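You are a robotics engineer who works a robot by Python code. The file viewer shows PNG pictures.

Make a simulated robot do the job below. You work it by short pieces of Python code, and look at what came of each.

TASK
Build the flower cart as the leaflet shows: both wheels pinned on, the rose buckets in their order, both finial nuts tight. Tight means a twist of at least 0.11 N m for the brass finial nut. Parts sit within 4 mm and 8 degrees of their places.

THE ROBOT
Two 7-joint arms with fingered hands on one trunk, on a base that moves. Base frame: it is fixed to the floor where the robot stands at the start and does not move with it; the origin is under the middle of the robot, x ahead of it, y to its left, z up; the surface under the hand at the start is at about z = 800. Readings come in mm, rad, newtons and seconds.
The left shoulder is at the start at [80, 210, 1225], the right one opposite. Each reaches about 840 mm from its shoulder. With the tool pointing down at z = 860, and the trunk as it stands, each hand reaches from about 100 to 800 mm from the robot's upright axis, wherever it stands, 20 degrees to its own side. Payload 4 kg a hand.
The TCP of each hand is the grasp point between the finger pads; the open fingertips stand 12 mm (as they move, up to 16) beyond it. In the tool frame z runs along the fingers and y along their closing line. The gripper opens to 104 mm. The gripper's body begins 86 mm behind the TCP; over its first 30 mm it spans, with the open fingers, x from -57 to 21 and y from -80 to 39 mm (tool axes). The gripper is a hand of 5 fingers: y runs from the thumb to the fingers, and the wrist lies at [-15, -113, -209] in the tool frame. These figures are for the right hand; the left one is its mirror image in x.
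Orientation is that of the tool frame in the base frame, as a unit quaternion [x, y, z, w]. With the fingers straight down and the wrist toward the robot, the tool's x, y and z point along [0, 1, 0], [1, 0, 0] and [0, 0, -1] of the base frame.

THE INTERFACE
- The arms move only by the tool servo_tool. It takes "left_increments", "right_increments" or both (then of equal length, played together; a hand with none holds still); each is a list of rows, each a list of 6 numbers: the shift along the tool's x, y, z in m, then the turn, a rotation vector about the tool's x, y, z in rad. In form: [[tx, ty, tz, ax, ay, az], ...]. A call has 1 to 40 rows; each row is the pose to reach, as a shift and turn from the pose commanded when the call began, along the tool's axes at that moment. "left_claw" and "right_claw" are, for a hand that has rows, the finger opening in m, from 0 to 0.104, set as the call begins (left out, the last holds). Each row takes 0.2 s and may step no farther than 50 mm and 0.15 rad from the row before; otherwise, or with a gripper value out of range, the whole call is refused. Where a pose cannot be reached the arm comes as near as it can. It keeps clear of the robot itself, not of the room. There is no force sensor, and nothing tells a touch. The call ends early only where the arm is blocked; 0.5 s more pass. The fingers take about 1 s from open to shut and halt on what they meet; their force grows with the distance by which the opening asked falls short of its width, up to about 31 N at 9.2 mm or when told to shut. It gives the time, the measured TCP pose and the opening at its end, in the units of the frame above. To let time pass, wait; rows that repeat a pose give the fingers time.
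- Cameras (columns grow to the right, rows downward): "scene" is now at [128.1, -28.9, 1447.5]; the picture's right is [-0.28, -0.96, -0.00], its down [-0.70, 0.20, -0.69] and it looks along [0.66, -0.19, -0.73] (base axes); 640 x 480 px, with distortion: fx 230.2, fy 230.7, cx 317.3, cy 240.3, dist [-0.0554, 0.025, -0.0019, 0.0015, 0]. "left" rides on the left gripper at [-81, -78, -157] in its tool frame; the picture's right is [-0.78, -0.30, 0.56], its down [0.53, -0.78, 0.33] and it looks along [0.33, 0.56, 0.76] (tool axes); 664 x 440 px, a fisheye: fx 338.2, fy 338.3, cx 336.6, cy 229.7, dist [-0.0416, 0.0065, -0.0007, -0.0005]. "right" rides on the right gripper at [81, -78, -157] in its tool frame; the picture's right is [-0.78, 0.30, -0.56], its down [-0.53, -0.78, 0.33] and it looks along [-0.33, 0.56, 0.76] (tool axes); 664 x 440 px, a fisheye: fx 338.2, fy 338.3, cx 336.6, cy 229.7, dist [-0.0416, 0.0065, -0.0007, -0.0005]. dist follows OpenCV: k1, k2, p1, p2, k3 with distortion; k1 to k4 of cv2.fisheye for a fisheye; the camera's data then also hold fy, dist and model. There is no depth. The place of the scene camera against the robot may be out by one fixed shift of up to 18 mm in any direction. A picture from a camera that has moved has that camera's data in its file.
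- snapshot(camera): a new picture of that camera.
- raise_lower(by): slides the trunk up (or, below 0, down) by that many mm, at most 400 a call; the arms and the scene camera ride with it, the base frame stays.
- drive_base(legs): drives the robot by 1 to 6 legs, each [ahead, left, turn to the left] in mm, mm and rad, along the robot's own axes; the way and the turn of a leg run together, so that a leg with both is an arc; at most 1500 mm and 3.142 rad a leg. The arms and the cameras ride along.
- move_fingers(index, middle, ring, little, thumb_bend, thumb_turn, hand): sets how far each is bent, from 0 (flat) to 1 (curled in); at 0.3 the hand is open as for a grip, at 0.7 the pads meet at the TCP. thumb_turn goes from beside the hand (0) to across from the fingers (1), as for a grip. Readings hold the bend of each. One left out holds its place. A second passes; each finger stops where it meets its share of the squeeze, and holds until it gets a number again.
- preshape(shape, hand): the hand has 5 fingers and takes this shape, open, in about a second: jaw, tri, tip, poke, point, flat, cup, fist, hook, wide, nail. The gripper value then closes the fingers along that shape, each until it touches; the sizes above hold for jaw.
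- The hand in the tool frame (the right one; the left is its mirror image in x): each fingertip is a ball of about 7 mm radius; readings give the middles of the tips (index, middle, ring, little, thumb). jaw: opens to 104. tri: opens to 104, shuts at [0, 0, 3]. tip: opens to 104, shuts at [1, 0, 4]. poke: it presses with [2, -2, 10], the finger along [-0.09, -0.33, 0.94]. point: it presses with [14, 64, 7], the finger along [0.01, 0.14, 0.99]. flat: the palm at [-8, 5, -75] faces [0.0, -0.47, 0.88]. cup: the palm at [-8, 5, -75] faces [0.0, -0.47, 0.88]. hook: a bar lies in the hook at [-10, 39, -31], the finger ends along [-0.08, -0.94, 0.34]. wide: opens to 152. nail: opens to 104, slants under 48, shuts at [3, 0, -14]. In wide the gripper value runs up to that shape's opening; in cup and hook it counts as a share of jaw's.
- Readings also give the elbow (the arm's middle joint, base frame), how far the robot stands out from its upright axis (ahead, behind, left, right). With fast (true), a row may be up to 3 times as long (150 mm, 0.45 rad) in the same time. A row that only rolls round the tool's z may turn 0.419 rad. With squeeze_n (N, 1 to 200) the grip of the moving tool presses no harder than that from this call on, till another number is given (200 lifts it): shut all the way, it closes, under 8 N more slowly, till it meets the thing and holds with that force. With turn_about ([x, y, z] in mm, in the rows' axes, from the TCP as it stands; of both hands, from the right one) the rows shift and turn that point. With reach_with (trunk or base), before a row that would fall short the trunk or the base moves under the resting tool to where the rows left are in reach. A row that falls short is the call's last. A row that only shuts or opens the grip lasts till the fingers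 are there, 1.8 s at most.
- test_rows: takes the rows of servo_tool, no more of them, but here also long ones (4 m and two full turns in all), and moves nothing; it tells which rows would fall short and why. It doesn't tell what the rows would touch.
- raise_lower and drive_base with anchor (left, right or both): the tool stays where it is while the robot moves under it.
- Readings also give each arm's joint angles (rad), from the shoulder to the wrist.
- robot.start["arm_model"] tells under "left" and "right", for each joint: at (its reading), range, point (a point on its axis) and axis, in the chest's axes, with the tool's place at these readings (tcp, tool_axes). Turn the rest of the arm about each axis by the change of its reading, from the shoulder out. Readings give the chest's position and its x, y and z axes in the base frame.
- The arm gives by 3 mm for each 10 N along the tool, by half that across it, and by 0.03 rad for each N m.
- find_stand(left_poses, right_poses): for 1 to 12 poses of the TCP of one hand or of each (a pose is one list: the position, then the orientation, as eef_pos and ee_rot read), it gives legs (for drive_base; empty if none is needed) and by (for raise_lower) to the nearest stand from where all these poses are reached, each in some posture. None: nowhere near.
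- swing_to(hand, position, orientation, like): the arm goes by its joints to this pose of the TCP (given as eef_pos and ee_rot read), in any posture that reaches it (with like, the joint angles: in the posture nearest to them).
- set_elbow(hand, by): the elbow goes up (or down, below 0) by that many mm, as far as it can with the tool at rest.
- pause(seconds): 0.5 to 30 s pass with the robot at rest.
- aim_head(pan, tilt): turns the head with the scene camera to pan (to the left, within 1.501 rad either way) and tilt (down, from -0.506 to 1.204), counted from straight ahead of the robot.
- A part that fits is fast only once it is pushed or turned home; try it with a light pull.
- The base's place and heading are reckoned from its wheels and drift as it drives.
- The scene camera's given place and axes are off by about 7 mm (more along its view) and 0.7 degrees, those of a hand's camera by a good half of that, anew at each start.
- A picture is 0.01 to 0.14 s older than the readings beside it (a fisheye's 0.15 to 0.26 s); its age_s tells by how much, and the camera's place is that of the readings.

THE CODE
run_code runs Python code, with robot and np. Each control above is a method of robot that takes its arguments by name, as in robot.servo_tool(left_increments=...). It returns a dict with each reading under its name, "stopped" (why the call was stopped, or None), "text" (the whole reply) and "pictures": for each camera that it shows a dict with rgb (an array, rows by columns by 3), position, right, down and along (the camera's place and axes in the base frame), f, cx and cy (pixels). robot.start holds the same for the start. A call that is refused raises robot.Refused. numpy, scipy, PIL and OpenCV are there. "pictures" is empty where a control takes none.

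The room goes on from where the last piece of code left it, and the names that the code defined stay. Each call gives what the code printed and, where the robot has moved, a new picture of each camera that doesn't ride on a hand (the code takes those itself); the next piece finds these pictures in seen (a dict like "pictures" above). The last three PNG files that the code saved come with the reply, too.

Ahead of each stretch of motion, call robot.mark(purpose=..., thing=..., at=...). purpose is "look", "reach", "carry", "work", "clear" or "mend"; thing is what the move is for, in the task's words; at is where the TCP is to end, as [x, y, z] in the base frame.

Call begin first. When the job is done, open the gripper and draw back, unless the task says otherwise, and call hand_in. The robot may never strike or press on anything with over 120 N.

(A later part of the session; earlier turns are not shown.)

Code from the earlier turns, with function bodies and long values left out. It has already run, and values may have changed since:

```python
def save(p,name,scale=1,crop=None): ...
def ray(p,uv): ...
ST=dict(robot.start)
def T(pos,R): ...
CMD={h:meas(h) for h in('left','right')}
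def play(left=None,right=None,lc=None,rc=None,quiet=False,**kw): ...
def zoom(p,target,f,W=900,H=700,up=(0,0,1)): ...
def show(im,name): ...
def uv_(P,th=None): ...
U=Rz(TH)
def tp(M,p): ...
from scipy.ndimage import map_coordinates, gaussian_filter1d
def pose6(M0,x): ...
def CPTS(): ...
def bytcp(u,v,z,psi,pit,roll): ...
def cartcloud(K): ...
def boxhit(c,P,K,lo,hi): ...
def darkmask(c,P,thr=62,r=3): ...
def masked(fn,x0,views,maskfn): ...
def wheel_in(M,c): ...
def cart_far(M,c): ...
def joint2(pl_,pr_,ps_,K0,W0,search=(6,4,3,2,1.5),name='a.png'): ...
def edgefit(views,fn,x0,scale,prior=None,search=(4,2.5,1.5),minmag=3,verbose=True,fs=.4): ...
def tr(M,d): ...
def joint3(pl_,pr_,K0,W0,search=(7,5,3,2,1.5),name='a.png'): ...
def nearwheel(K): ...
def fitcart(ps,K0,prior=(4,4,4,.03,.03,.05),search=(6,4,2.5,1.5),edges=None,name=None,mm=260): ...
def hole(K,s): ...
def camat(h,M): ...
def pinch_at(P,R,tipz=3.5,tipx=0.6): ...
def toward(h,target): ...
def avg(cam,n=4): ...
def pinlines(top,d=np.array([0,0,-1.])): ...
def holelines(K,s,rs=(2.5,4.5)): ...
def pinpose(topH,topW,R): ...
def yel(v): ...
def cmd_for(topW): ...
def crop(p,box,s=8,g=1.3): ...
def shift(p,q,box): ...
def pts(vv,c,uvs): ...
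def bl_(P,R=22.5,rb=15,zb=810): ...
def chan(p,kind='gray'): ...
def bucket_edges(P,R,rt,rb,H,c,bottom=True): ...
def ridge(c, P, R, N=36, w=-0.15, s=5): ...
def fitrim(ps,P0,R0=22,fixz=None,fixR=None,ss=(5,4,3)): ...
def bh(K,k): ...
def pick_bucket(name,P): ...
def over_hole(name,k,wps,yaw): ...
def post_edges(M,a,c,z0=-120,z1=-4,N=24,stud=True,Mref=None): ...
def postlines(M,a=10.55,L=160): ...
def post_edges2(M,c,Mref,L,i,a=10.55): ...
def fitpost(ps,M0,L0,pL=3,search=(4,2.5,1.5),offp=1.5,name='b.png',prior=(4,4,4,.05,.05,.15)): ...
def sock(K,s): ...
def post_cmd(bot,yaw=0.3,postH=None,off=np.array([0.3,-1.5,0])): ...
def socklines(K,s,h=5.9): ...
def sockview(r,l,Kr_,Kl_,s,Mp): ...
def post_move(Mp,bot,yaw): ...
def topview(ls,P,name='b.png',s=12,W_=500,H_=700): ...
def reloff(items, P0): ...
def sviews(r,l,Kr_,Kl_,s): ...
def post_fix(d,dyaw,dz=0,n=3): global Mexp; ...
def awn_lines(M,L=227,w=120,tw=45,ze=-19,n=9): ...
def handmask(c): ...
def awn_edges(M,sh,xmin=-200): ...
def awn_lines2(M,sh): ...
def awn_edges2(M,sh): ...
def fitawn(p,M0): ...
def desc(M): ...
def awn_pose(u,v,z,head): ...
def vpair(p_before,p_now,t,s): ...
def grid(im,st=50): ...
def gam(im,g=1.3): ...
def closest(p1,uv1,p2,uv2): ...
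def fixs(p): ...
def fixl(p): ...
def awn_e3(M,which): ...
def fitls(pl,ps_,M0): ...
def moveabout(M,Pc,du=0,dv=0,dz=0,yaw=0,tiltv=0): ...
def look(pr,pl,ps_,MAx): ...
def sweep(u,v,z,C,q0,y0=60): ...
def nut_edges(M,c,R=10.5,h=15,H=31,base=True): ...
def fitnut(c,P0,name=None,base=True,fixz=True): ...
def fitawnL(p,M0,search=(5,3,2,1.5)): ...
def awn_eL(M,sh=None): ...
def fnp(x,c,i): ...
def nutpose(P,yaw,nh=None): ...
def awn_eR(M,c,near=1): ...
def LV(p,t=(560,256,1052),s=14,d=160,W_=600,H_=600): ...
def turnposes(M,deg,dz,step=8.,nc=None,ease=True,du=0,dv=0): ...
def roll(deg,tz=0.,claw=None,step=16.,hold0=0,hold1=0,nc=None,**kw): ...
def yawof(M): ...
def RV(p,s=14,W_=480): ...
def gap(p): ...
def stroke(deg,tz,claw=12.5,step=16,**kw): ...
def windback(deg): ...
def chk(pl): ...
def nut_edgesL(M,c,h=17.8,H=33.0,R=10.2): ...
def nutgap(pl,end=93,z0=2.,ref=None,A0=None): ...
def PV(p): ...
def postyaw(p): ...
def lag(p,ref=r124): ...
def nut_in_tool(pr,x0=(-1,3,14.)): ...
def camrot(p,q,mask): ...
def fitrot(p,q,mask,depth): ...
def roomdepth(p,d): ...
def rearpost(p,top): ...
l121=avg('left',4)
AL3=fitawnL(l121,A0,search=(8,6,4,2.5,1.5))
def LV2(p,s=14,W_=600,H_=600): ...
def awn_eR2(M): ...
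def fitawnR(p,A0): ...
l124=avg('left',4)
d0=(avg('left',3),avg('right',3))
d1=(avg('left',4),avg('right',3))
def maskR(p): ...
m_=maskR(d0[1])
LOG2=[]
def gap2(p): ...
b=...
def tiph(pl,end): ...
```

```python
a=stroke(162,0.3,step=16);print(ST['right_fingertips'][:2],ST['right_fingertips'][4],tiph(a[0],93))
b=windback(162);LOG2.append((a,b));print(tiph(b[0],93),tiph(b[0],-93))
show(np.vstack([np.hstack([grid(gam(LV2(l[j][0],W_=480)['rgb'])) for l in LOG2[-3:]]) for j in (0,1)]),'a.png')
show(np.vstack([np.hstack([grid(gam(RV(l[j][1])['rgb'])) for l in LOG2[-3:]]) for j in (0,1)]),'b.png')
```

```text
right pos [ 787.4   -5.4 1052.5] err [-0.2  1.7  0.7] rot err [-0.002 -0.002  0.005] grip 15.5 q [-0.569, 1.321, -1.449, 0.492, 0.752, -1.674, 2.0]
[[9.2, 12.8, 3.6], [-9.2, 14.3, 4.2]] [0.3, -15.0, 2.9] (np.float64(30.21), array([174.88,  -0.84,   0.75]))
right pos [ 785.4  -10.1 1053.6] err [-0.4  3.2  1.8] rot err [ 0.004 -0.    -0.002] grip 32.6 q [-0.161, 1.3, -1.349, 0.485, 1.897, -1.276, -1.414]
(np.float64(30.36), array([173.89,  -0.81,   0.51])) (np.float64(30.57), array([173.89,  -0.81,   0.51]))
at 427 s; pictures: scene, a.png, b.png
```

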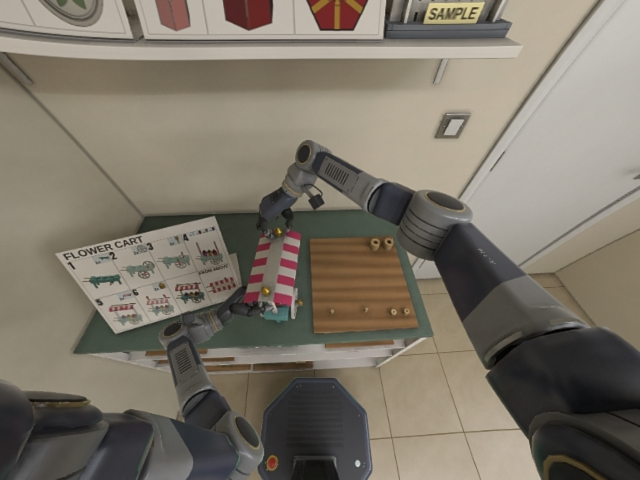

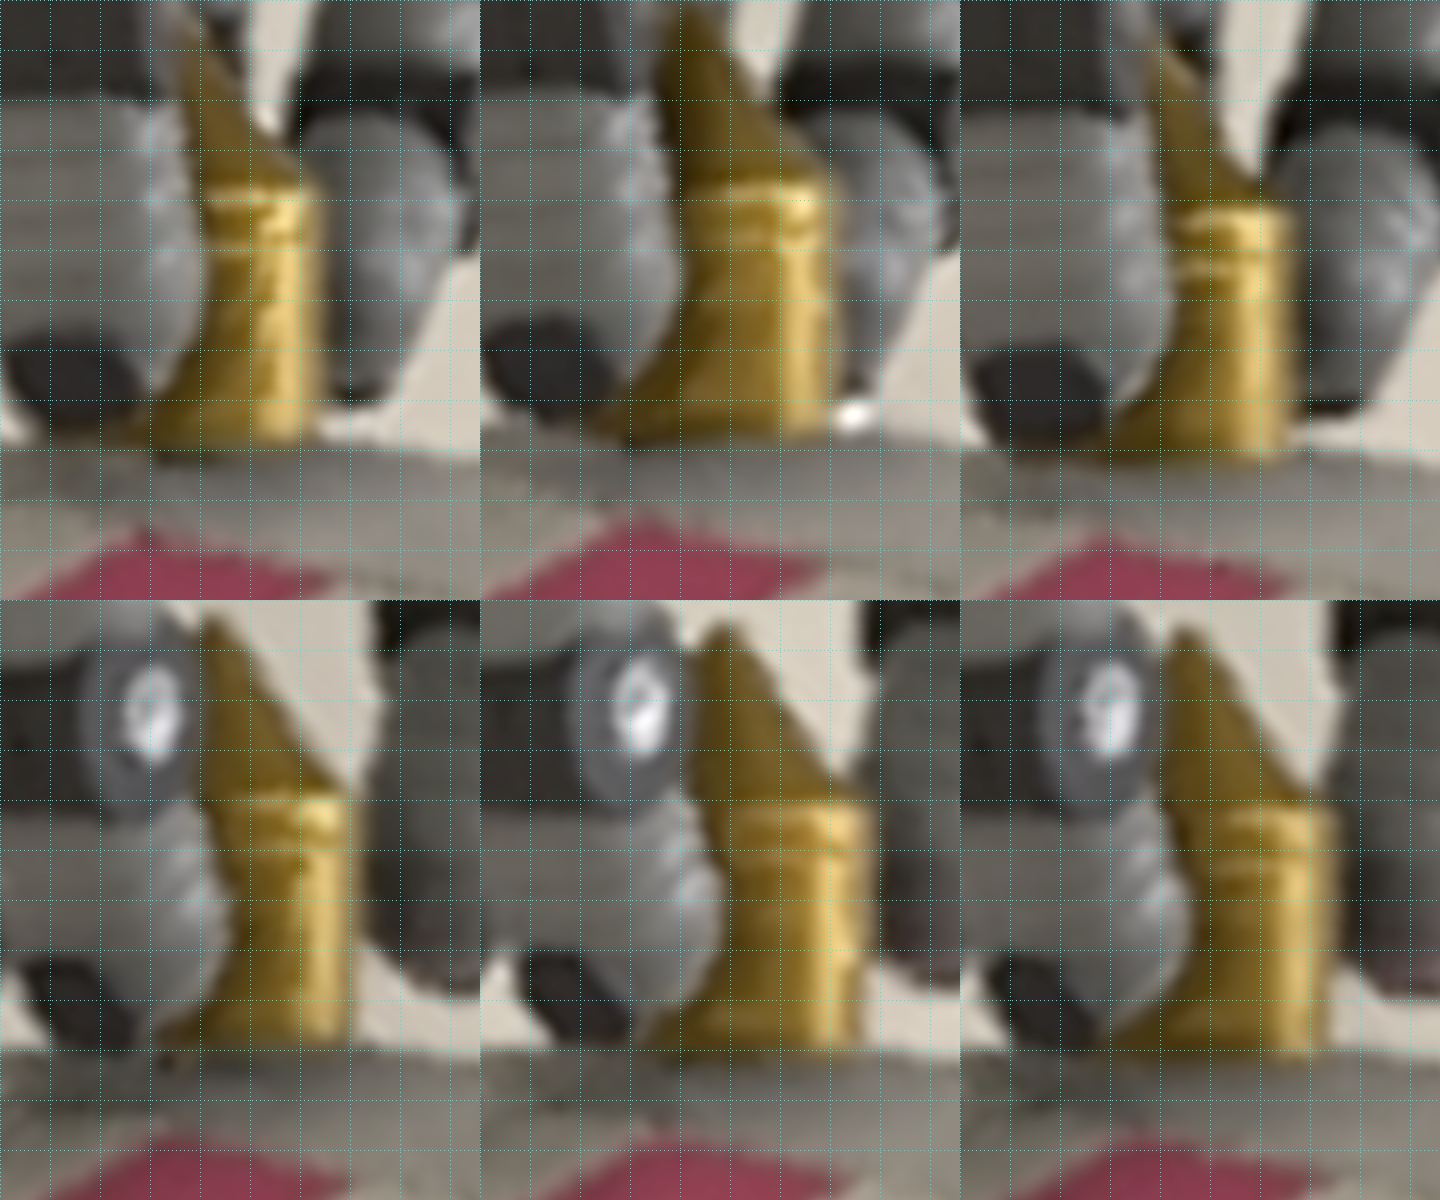

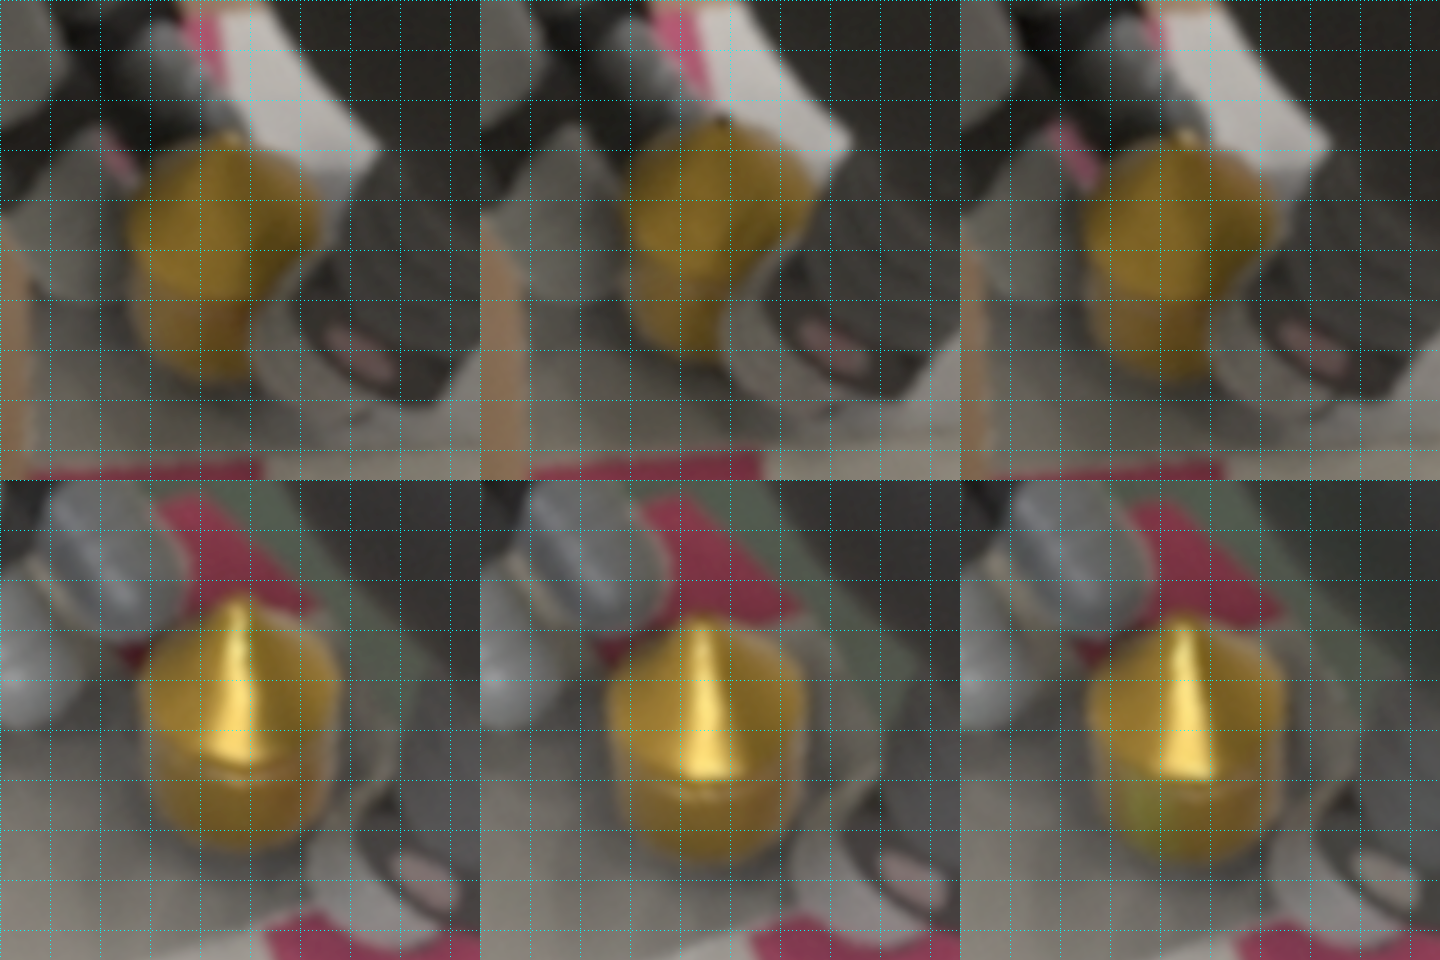

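```python
def chk2(pl):
    q=dict(l121);q['rgb']=pl['rgb'];global AL4
    A0=AL4 if 'AL4' in globals() else AL3
    y,_=edgefit([q],lambda y,c,i:awn_eL(pose6(A0,y)),np.zeros(6),[1,1,1,.01,.01,.01],search=(8,6,4,2.5,1.5),prior=[20,20,20,.02,.05,.05],verbose=False);AL4=pose6(A0,y)
    s1,s2=shift(l121,pl,(205,355,262,392)),shift(l121,pl,(195,110,245,165))
    print(desc(AL4),'front',uv_(tp(AL4,[93,0,0])).round(1),'rear',uv_(tp(AL4,[-93,0,0])).round(1),'cart',s1 and s1[0],s2 and s2[0])
chk2(b[0])
RT=CMD['right']@T([-1.0,-1.2,0],np.eye(3))
play(right=[RT]*3,rc=8.5,quiet=True)
e0=(avg('left',3),avg('right',3));print(ST['right_fingertips']);chk2(e0[0])
NC=np.array([-0.4,3.5,0])
roll(70,tz=0.4,step=9,hold1=1);e1=(avg('left',3),avg('right',3));print(ST['right_fingertips']);chk2(e1[0])
show(np.vstack([np.hstack([grid(gam(LV2(p,W_=480)['rgb'])) for p in (b[0],e0[0],e1[0])]),np.hstack([grid(gam(RV(p)['rgb'])) for p in (b[1],e0[1],e1[1])])]),'a.png');save(e1[0],'b.png',1.5);save(e1[1],'c.png',1.5)
```

```text
[ 650.59  252.63 1039.39  173.89   -0.81    0.51] front [ 558.1  262.5 1038.1] rear [ 743.1  242.7 1040.7] cart [0.11 0.35] [-2.07 -0.36]
[[9.9, 12.4, 3.6], [-9.9, 14.2, 3.4], [-24.9, -7.6, -59.5], [-36.1, -8.4, -66.2], [0.2, -10.5, 0.9]]
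[ 650.61  252.9  1039.53  174.06   -0.89    0.57] front [ 558.1  262.5 1038.1] rear [ 743.1  243.3 1041. ] cart [0.07 0.25] [-2.1  -0.41]
right pos [ 783.4  -11.  1051.9] err [-0.4  0.7  0.5] rot err [-0.005 -0.006 -0.005] grip 15.3 q [0.07, 1.384, -1.763, 1.23, 1.023, -0.792, 0.728]
[[9.4, 14.6, 3.7], [-8.8, 15.0, 2.9], [-25.1, -4.9, -66.4], [-36.2, -6.3, -71.0], [1.0, -12.1, 2.3]]
[ 650.52  252.27 1039.48  173.92   -0.85    0.29] front [ 558.1  262.1 1038.1] rear [ 743.   242.4 1040.9] cart [-0.14  0.13] [-1.49 -0.18]
at 431 s; pictures: scene, a.png, b.png, c.png
```

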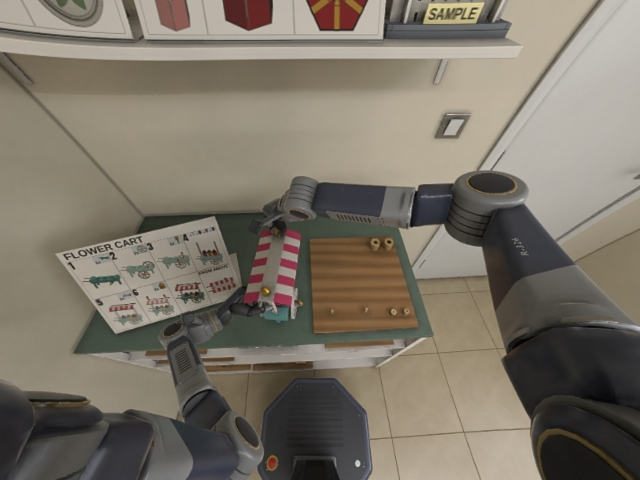

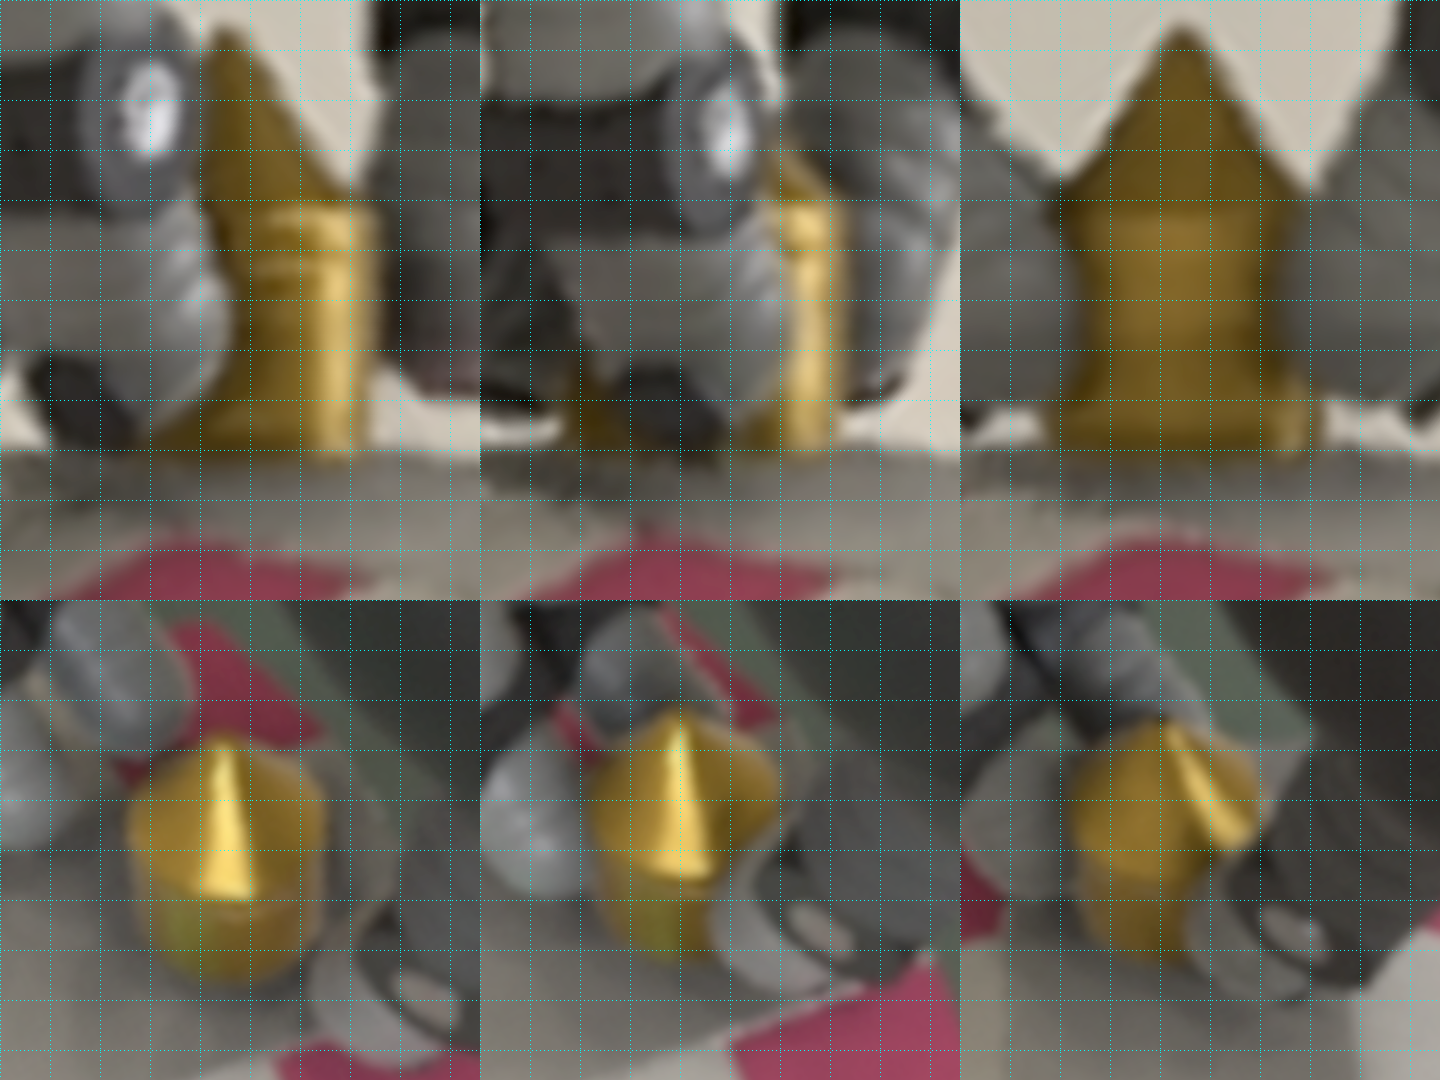

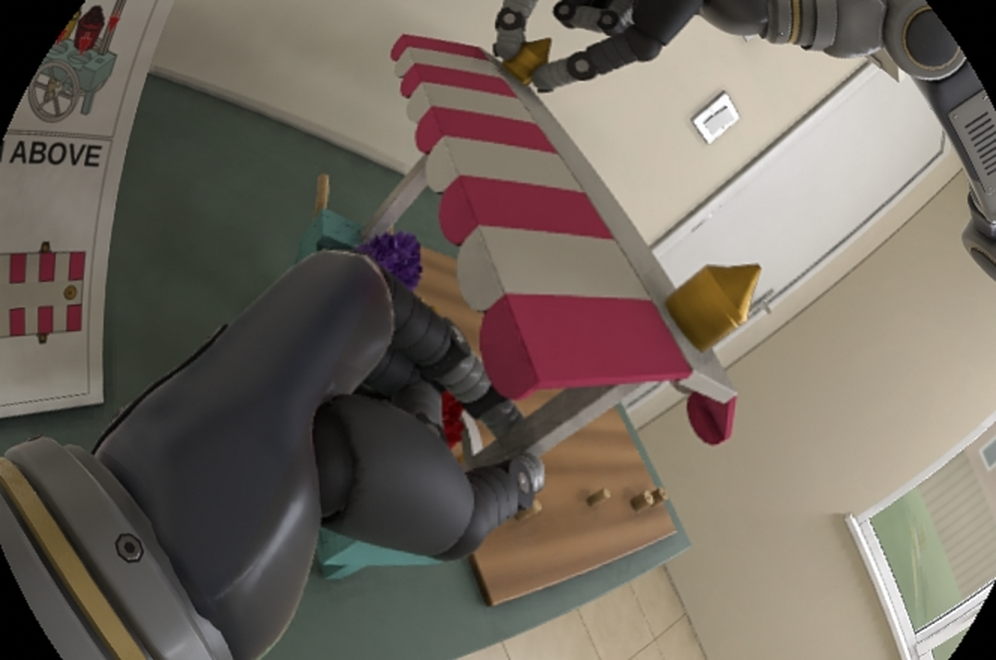

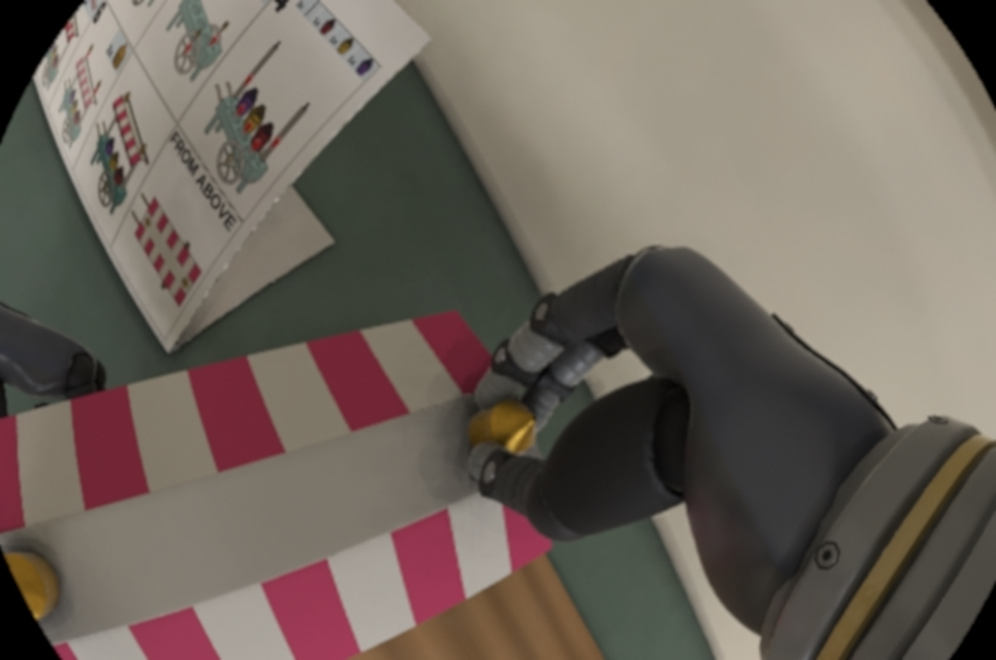

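```python
print(tiph(e1[0],-93),ST['right_elbow'])
roll(45,tz=0,step=8,hold1=1);e2=(avg('left',3),avg('right',3));print(ST['right_fingertips']);chk2(e2[0]);print(tiph(e2[0],-93))
show(np.vstack([np.hstack([grid(gam(LV2(p,W_=480)['rgb'])) for p in (e0[0],e1[0],e2[0])]),np.hstack([grid(gam(RV(p)['rgb'])) for p in (e0[1],e1[1],e2[1])])]),'a.png');save(e2[0],'b.png',1.5);save(e2[1],'c.png',1.5)
```

```text
(np.float64(30.43), array([173.91,  -0.85,   0.28])) [492.5, -292.8, 1330.5]
right pos [ 784.8   -7.3 1051.5] err [0.5 1.8 0.1] rot err [-0.001 -0.006  0.   ] grip 15.3 q [-0.175, 1.349, -1.705, 1.114, 0.756, -1.304, 1.585]
[[9.2, 12.6, 2.1], [-8.8, 15.0, 2.9], [-25.1, -4.9, -66.4], [-36.2, -6.3, -71.0], [-0.6, -11.2, 1.7]]
[ 650.62  252.27 1039.52  173.92   -0.82    0.42] front [ 558.2  262.1 1038.2] rear [ 743.1  242.4 1040.8] cart [-0.02  0.21] [-1.58 -0.26]
(np.float64(28.93), array([173.92,  -0.82,   0.42]))
at 433 s; pictures: scene, a.png, b.png, c.png
```

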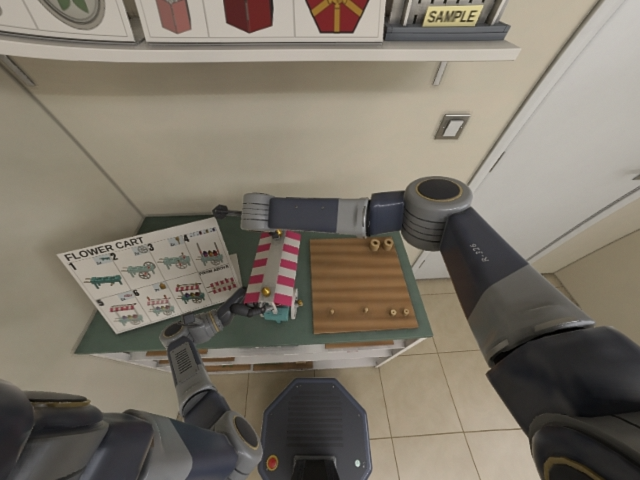

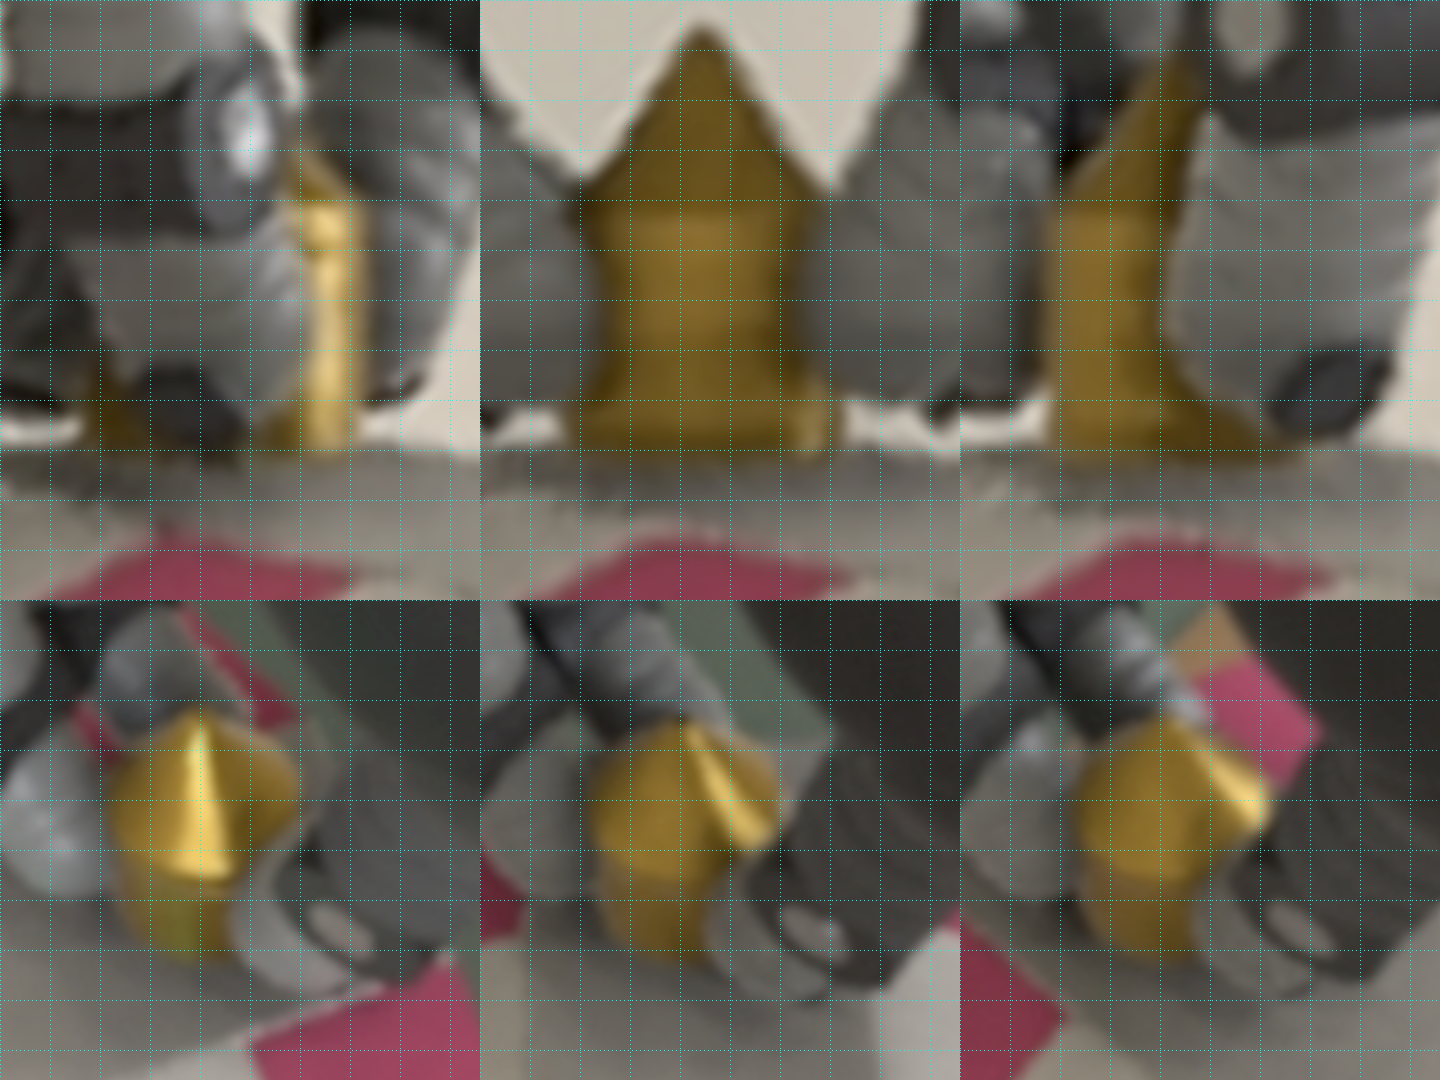

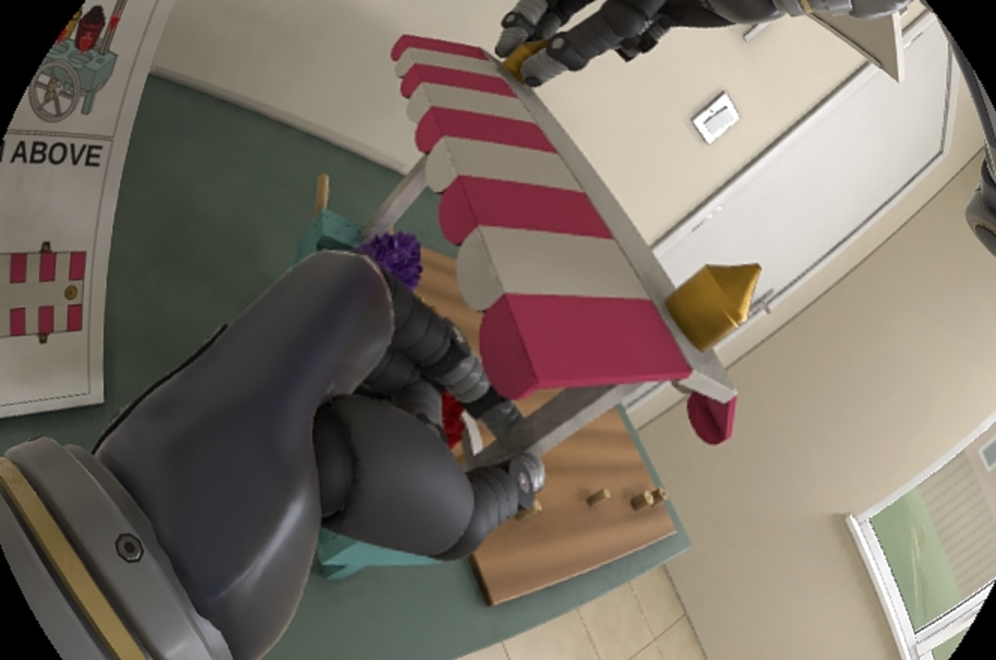

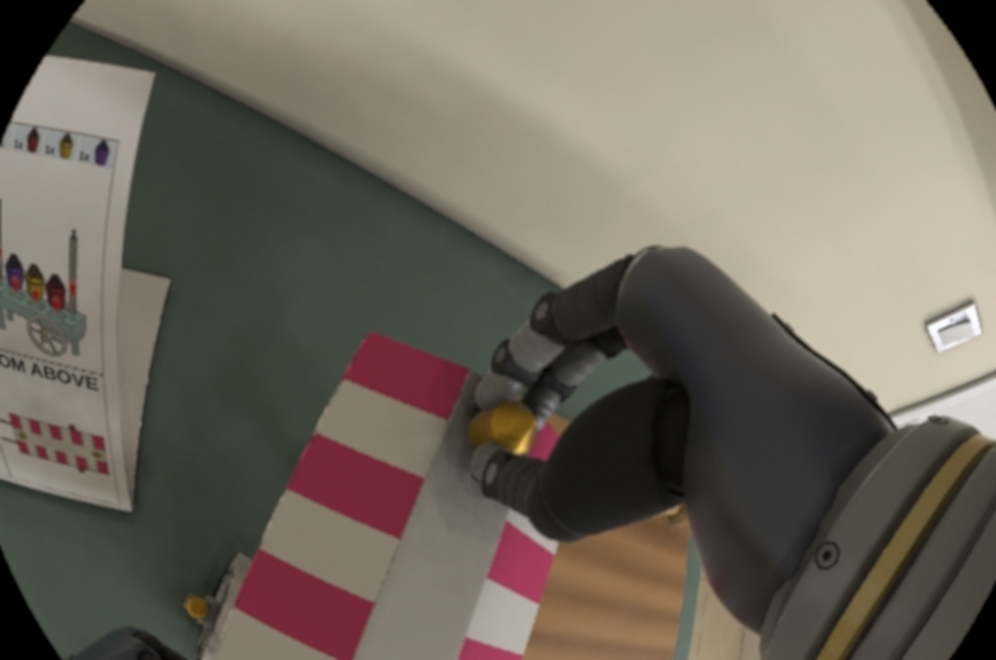

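```python
roll(45,tz=0,step=10,hold1=2);e3=(avg('left',3),avg('right',3));print(ST['right_fingertips']);chk2(e3[0])
play(right=[CMD['right']]*2,rc=32,quiet=True);e4=(avg('left',3),avg('right',3))
m_=np.zeros((440,664),np.uint8);m_[330:432,25:130]=1;m_[20:150,330:600]=1;m_[150:260,215:300]=1;m_[150:185,300:410]=1;m_[200:280,580:640]=1
print('right cam turn on release',fitrot(e3[1],e4[1],m_,roomdepth))
show(np.hstack([grid(gam(RV(p)['rgb'])) for p in (e2[1],e3[1],e4[1])]),'a.png');show((e3[1]['rgb']*(0.4+0.6*m_[...,None])).astype(np.uint8),'c.png')
```

```text
right pos [ 786.9   -8.1 1051.1] err [ 0.4 -0.5 -0.3] rot err [-0.003  0.004  0.001] grip 15.9 q [-0.546, 1.333, -1.539, 0.527, 0.833, -1.653, 2.0]
[[9.2, 12.6, 2.1], [-8.8, 15.0, 2.9], [-25.1, -4.9, -66.4], [-36.2, -6.3, -71.0], [-0.6, -11.2, 1.7]]
[ 650.39  251.95 1039.63  173.68   -0.94    0.41] front [ 558.   262.2 1038.1] rear [ 742.8  241.7 1041.2] cart [-0.04  0.13] [-1.68 -0.73]
right cam turn on release (array([1.38, 1.32, 0.32]), array([-0.6 ,  0.11,  0.25]), 49, np.float64(0.063))
at 436 s; pictures: scene, a.png, c.png
```

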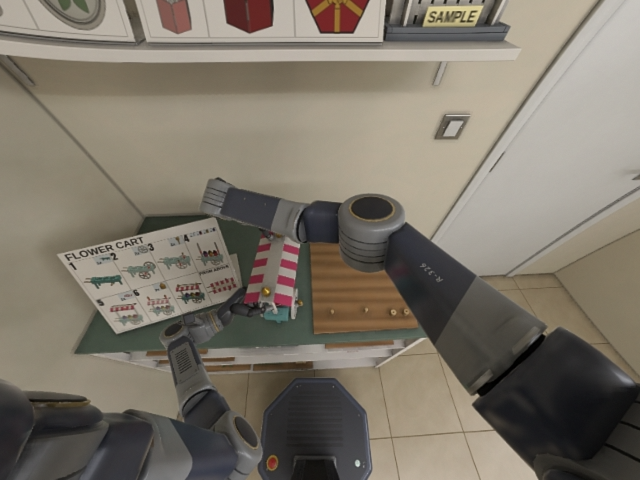

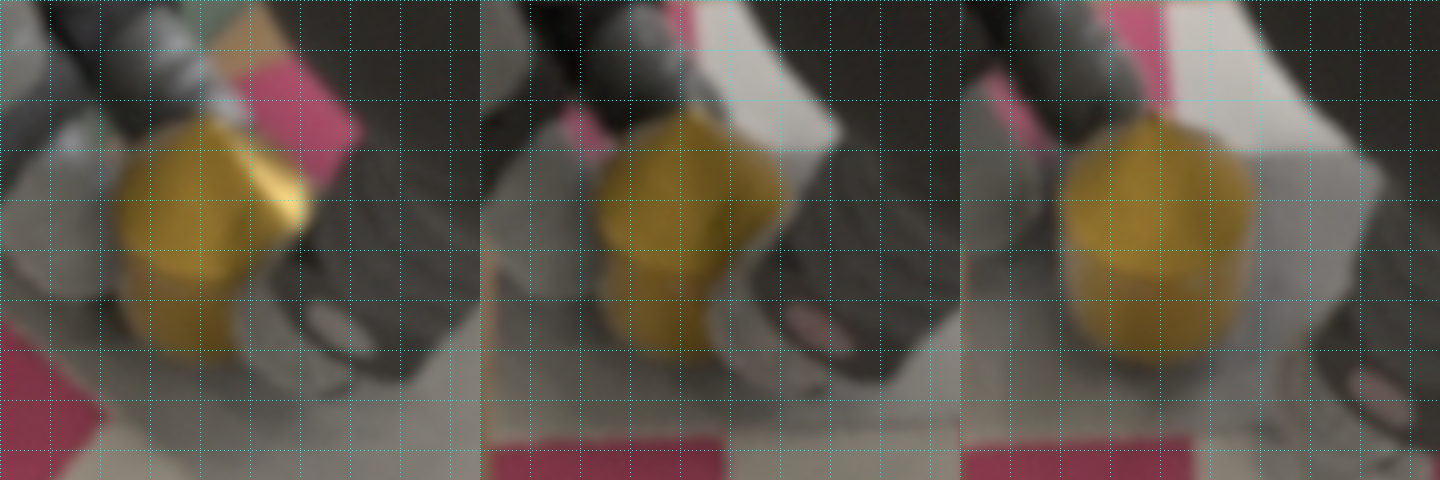

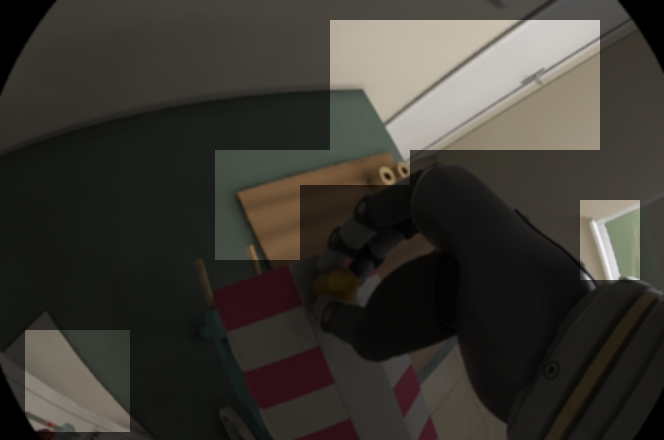

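```python
roll(-160,step=20,hold1=1);f0=(avg('left',3),avg('right',3));print(tiph(f0[0],-93))
roll(80,tz=0.2,claw=8.5,hold0=2,step=10,hold1=1);f1=(avg('left',3),avg('right',3));print(ST['right_fingertips']);chk2(f1[0]);print(tiph(f1[0],-93),yawof(CMD['right']))
show(np.vstack([np.hstack([grid(gam(LV2(p,W_=480)['rgb'])) for p in (f0[0],e1[0],f1[0])]),np.hstack([grid(gam(RV(p)['rgb'])) for p in (f0[1],e1[1],f1[1])])]),'a.png');save(f1[0],'b.png',1.5);save(f1[1],'c.png',1.5)
```

```text
right pos [ 785.8  -11.5 1052.2] err [-1.   3.   0.8] rot err [ 0.004 -0.     0.002] grip 30.8 q [-0.169, 1.304, -1.374, 0.456, 1.929, -1.278, -1.438]
(np.float64(30.07), array([173.8 ,  -0.75,   0.47]))
right pos [ 784.2  -10.5 1050.3] err [ 0.5  0.6 -0.9] rot err [ 0.003 -0.005  0.002] grip 13.1 q [0.019, 1.438, -1.857, 1.241, 0.949, -0.829, 1.04]
[[8.6, 12.7, 2.8], [-9.2, 13.5, 3.4], [-24.9, -4.9, -64.6], [-36.9, -5.6, -70.1], [0.2, -13.5, 2.3]]
[ 649.9   252.31 1039.91  174.1    -1.11   -0.  ] front [ 557.4  261.9 1038.1] rear [ 742.4  242.8 1041.7] cart [-0.37 -0.22] [-0.9  -0.72]
(np.float64(29.64), array([174.1 ,  -1.11,   0.  ])) 26.999999999999986
at 443 s; pictures: scene, a.png, b.png, c.png
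```

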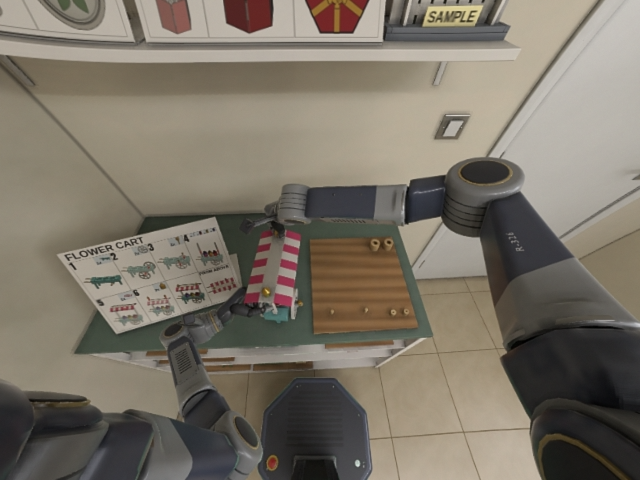

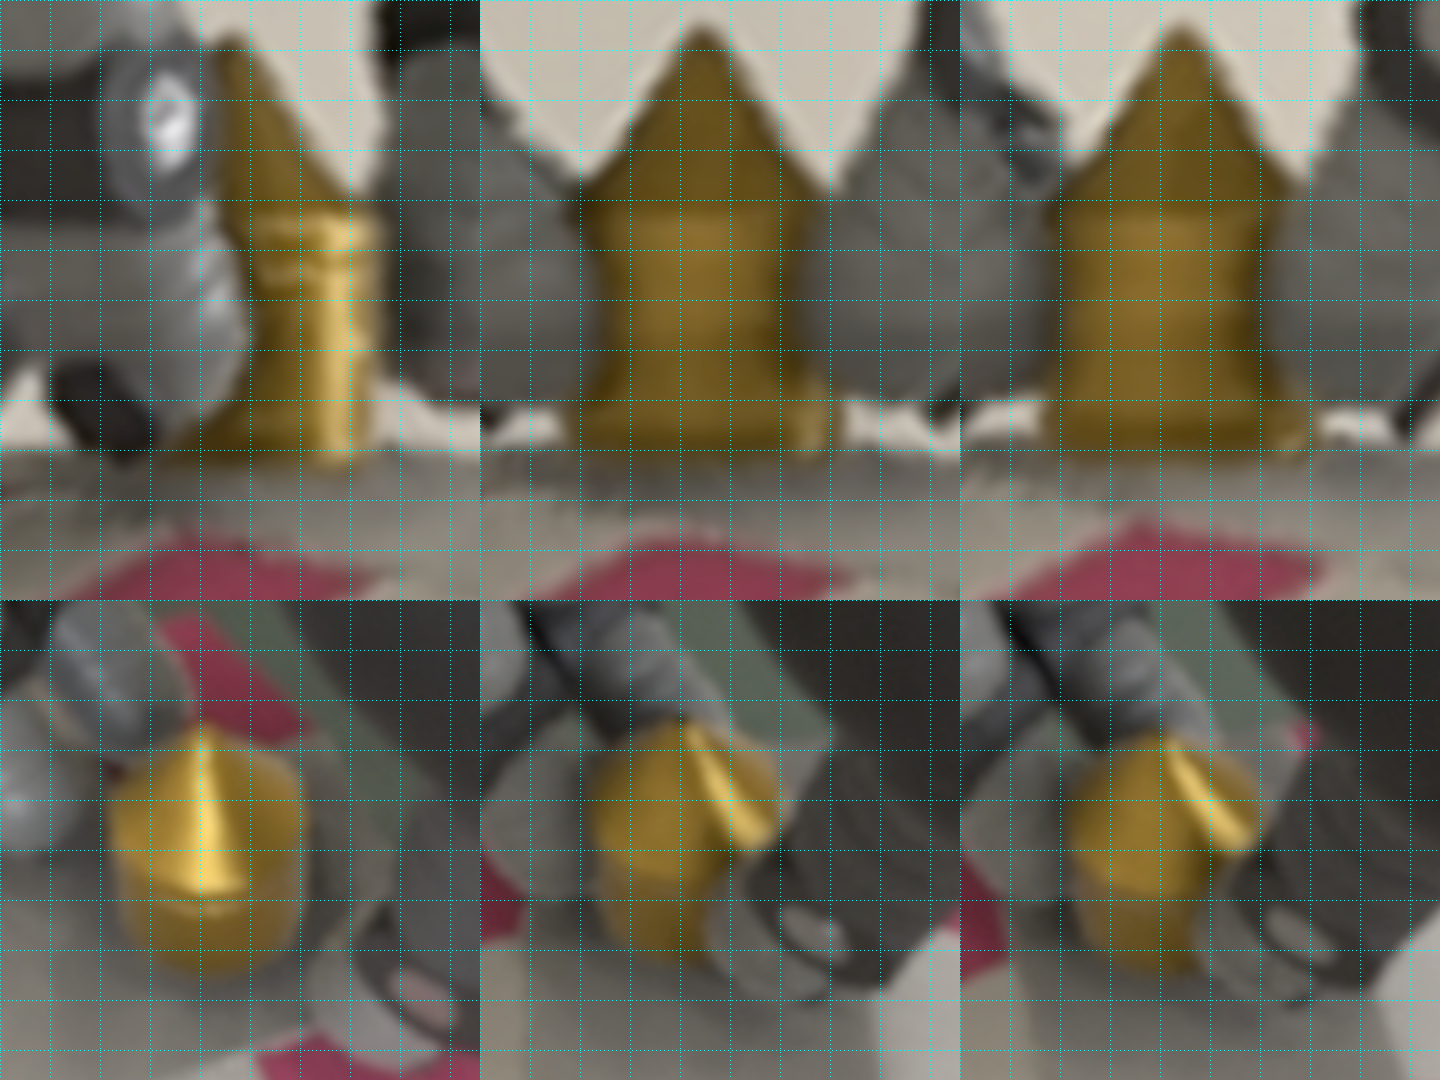

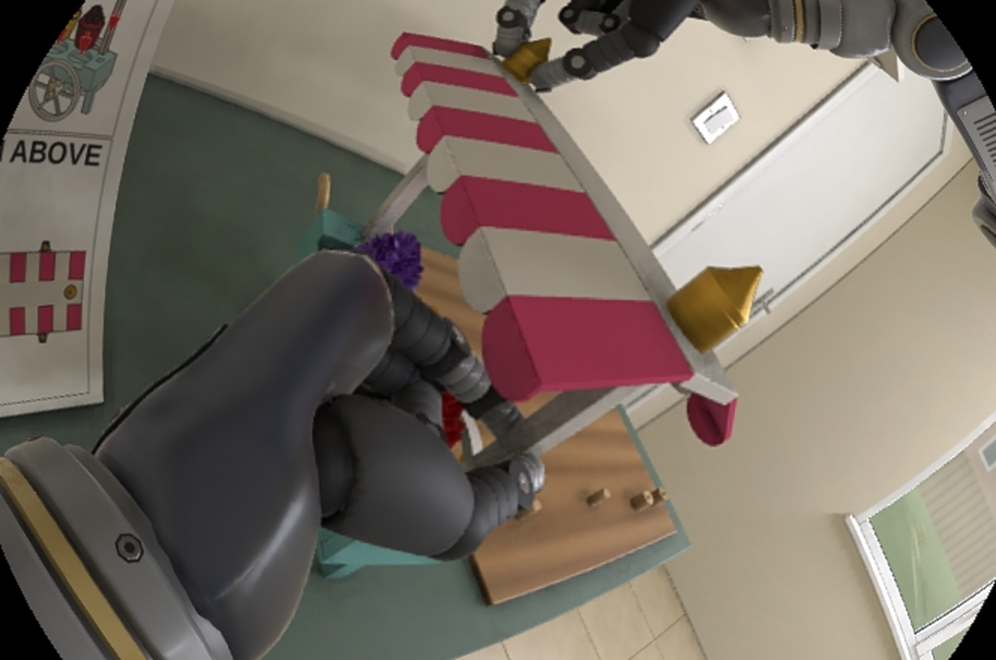

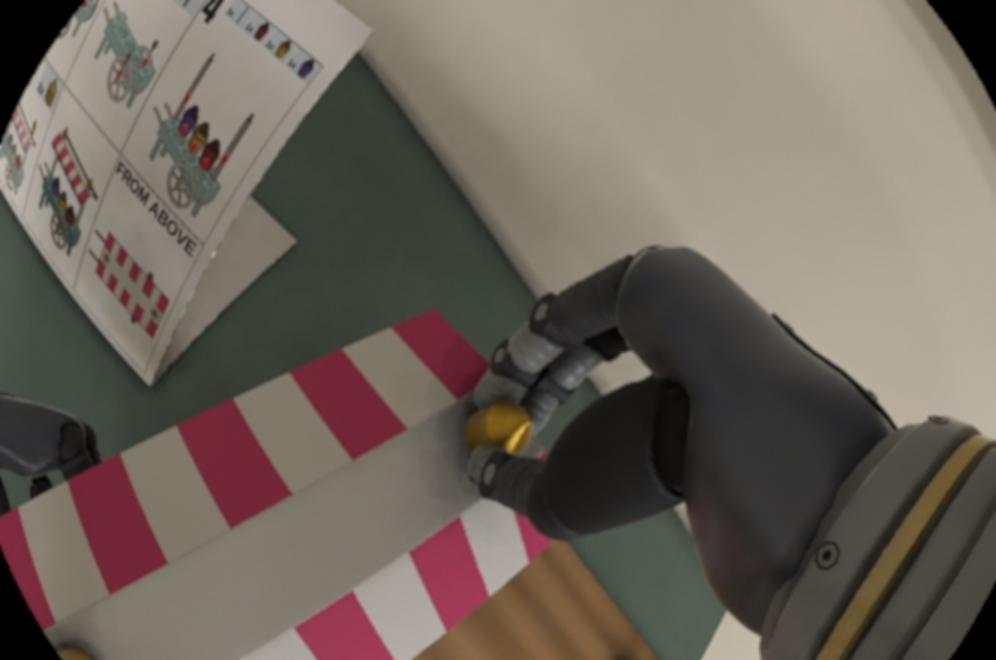

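```python
roll(40,tz=1.0,step=8,hold1=1);f2=(avg('left',3),avg('right',3));print(ST['right_fingertips']);chk2(f2[0]);print(yawof(CMD['right']))
show(np.vstack([np.hstack([grid(gam(LV2(p,W_=480)['rgb'])) for p in (f1[0],e2[0],f2[0])]),np.hstack([grid(gam(RV(p)['rgb'])) for p in (f1[1],e2[1],f2[1])])]),'a.png');save(f2[0],'b.png',1.5)
```

```text
right pos [ 785.    -7.5 1050.7] err [0.5 1.3 0.5] rot err [ 0.001 -0.006  0.001] grip 13.6 q [-0.22, 1.426, -1.813, 1.082, 0.873, -1.307, 1.698]
[[9.2, 13.2, 3.3], [-9.2, 13.5, 3.4], [-24.9, -4.9, -64.6], [-36.9, -5.6, -70.1], [0.6, -12.6, 1.4]]
[ 650.    252.88 1039.77  174.09   -1.05    0.31] front [ 557.5  262.5 1038.1] rear [ 742.5  243.3 1041.5] cart [-0.21 -0.15] [-1.05 -0.62]
-13.000000000000007
at 445 s; pictures: scene, a.png, b.png
```

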